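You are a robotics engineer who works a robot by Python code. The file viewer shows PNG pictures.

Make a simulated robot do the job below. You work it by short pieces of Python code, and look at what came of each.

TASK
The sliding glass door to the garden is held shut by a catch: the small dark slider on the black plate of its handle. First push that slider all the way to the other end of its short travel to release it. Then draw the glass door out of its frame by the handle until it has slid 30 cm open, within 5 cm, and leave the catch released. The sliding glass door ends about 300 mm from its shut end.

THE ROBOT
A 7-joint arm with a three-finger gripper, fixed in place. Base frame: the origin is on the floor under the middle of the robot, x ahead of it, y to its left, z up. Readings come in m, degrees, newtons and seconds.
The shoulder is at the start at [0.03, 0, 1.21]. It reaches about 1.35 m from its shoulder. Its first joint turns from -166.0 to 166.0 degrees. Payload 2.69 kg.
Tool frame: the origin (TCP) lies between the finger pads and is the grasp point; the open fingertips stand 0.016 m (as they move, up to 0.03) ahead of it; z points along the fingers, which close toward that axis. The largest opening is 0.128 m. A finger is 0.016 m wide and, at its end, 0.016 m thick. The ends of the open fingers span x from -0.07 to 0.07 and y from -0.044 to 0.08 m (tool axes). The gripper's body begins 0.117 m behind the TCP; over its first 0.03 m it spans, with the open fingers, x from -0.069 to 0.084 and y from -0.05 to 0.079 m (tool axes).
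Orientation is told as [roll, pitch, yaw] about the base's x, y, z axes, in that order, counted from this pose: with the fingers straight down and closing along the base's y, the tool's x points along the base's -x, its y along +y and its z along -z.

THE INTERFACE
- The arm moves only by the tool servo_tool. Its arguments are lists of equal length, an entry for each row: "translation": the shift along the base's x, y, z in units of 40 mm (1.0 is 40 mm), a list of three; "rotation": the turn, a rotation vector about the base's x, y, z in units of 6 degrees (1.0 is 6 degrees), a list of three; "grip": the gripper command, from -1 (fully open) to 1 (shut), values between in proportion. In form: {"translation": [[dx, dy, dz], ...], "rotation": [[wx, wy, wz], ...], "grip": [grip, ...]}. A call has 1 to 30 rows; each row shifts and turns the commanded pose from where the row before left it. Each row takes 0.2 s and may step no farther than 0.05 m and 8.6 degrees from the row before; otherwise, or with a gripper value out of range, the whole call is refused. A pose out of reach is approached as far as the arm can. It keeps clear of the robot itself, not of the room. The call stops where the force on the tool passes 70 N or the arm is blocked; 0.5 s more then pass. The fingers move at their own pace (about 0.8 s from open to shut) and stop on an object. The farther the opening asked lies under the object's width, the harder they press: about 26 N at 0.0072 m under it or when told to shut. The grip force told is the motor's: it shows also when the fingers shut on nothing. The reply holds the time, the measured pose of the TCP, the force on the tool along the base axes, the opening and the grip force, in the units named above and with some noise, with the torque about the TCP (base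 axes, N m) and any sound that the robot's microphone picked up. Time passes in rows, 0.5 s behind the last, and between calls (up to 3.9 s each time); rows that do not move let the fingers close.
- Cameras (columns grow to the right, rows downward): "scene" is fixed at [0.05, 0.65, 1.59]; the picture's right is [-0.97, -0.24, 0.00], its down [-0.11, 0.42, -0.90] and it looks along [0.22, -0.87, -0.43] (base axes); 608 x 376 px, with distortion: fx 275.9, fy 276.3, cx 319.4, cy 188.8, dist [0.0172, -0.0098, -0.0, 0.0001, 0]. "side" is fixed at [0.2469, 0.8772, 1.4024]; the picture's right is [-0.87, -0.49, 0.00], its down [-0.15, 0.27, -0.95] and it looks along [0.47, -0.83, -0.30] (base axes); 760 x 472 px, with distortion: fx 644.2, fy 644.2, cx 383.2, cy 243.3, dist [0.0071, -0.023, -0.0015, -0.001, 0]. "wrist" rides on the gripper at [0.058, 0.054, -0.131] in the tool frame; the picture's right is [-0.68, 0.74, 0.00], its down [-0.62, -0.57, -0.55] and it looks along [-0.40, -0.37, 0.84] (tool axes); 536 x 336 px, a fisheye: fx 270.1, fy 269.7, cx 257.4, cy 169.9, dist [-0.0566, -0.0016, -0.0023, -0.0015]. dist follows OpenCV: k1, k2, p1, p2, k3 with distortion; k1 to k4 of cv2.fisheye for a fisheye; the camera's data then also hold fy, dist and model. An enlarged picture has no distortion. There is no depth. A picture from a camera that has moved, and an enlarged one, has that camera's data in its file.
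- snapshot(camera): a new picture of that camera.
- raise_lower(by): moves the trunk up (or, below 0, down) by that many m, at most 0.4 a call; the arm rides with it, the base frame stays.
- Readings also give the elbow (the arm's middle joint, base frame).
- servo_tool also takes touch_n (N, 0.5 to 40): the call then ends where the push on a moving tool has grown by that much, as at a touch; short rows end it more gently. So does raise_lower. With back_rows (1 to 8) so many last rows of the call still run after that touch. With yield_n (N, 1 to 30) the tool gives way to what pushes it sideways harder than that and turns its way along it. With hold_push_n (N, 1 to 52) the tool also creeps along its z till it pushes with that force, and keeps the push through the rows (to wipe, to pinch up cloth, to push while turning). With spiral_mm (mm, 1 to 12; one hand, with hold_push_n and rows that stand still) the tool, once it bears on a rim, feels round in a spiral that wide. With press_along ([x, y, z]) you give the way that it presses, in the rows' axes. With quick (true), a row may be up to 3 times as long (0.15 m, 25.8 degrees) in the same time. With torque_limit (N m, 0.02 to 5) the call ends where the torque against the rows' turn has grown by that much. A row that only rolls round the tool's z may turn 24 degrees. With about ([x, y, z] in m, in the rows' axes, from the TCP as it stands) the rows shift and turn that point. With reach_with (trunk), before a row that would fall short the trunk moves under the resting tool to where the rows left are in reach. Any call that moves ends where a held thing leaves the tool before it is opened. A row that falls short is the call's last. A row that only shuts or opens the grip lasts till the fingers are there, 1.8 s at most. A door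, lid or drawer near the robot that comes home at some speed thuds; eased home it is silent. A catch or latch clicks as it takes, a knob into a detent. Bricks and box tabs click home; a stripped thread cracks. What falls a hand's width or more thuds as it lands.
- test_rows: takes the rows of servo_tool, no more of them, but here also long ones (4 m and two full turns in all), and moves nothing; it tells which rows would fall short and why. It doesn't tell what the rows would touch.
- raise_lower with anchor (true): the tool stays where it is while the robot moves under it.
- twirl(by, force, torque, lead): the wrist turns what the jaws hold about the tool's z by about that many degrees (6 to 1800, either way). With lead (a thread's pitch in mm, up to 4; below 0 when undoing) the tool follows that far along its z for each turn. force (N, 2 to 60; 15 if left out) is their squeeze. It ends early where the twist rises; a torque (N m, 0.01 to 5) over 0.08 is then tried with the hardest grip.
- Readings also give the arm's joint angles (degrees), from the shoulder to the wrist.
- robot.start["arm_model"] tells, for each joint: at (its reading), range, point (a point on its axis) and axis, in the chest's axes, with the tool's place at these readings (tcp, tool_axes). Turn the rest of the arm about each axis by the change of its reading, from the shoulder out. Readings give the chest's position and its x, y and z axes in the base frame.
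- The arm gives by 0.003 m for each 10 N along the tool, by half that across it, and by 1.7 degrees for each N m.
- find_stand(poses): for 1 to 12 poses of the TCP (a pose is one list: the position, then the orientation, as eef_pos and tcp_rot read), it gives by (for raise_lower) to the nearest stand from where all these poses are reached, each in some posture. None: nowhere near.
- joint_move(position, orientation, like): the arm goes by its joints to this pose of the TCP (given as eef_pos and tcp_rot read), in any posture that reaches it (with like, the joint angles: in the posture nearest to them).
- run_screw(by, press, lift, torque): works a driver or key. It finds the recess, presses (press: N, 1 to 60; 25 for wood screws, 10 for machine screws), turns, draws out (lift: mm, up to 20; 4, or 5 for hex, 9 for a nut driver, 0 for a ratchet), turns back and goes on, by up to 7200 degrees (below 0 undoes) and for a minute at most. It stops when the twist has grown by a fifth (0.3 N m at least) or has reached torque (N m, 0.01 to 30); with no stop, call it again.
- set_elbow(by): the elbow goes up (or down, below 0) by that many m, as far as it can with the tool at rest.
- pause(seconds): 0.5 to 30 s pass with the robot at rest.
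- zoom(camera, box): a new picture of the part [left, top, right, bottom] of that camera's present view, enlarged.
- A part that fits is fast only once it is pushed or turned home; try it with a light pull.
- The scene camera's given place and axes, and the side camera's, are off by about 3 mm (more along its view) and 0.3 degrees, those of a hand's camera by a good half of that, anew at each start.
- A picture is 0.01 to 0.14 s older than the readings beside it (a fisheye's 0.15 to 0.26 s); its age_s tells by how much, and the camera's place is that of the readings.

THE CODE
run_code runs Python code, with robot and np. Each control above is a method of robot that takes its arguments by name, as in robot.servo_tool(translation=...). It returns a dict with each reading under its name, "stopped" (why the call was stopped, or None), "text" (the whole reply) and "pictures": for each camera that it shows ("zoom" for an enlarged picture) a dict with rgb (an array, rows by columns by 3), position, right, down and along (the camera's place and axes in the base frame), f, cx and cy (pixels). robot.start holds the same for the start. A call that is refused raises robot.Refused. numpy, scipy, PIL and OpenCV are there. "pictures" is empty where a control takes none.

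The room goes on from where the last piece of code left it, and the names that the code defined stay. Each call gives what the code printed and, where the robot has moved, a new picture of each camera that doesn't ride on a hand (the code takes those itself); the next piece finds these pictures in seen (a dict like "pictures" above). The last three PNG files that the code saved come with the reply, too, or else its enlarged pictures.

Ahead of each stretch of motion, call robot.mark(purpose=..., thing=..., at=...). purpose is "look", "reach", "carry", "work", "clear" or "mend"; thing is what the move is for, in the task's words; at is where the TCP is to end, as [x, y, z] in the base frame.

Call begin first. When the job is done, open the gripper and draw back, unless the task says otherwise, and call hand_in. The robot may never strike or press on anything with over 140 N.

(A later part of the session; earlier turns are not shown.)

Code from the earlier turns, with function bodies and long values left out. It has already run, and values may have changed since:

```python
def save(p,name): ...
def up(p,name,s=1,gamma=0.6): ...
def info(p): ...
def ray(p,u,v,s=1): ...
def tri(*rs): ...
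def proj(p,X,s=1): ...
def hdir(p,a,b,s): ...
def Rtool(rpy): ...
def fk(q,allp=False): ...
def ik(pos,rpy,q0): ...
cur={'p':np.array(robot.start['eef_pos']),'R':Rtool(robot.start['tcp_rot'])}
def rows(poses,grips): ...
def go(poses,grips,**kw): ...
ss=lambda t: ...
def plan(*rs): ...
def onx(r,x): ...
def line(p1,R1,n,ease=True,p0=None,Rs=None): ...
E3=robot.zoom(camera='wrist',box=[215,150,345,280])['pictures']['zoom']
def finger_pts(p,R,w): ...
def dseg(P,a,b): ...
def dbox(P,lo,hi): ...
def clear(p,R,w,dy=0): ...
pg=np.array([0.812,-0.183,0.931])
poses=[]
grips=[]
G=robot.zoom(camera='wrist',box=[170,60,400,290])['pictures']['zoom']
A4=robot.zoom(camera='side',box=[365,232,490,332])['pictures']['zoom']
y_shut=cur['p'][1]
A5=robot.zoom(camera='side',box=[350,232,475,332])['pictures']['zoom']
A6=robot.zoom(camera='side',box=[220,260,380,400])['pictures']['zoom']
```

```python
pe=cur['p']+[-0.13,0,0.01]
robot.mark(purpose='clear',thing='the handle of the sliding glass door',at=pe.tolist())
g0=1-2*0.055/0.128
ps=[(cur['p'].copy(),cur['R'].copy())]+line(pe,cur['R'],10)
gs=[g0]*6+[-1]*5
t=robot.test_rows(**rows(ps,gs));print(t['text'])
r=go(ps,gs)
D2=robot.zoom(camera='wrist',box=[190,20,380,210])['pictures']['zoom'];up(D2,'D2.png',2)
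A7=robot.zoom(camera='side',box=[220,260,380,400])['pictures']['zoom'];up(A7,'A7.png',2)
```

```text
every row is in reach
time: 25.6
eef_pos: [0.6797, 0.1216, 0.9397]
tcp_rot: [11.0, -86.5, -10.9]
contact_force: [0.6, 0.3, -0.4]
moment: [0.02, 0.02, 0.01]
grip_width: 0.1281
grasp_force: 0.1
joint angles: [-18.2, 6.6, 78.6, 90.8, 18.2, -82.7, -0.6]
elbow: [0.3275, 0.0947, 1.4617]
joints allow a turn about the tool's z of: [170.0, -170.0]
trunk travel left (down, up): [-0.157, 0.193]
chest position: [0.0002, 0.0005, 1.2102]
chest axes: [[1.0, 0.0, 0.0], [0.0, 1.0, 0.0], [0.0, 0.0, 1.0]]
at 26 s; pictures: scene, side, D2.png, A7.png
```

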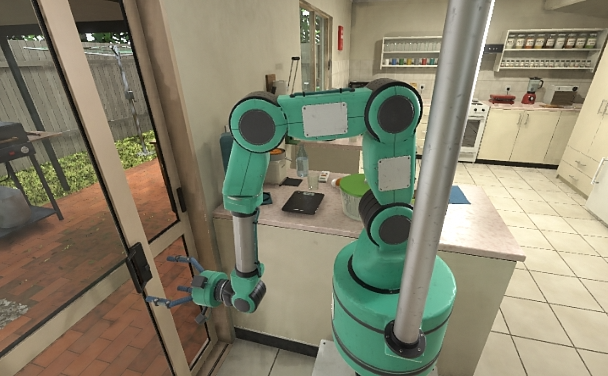

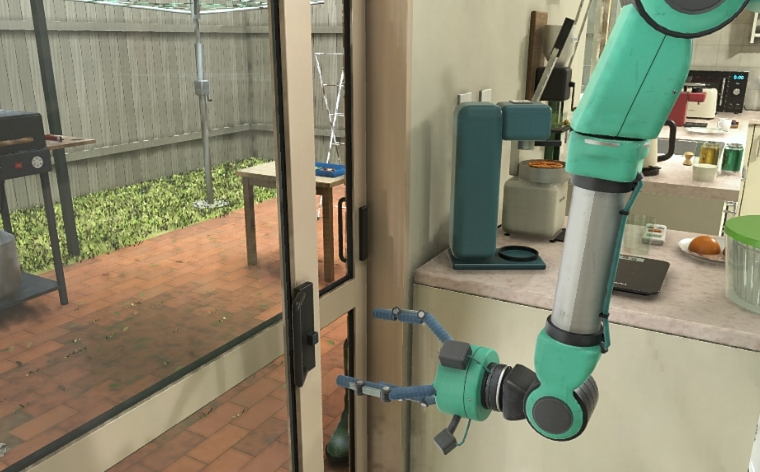

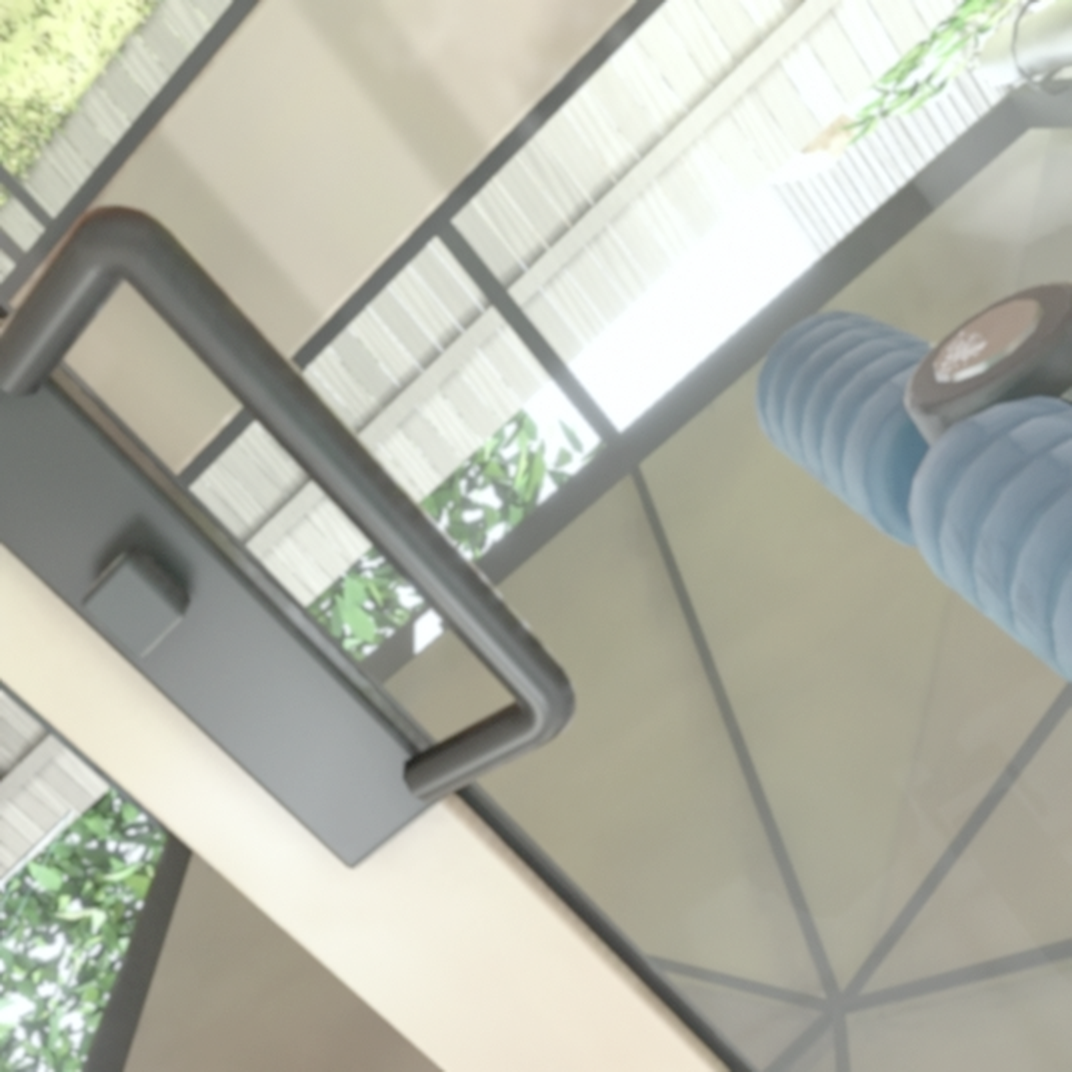

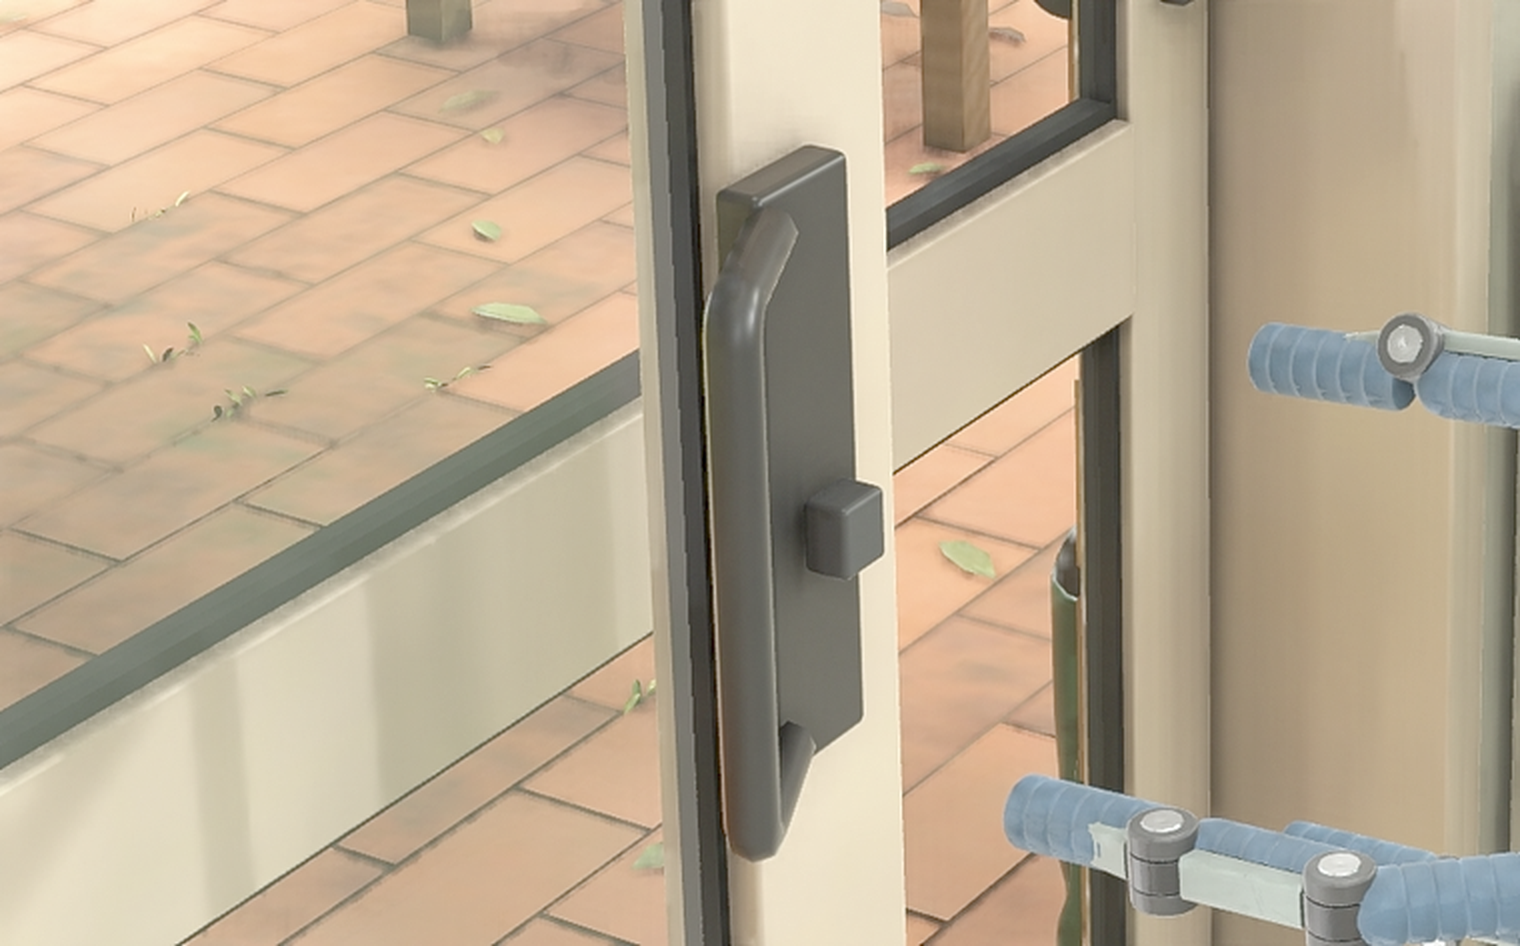

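```python
a=onx(ray(D2,353,867,2),0.8438);print('plate corner',a,'door travel',a[1]+0.256)
b=onx(ray(D2,183,616,2),0.8292);print('slider top',b,'under plate top',a[2]-b[2],'at start',1.0063-0.9539)
print('at end stop',onx(ray(E3,788,1027,2),0.8438)[2]-onx(ray(E3,495,562,2),0.8292)[2])
```

```text
plate corner [0.8438 0.0466 1.0071] door travel 0.30256082710221105
slider top [0.8292 0.0706 0.9232] under plate top 0.08392875763411756 at start 0.0524
at end stop 0.08297657929414615
at 26 s; pictures: none, as the robot has not moved
```

Request:
hand_in()

```text
Handed in.
```

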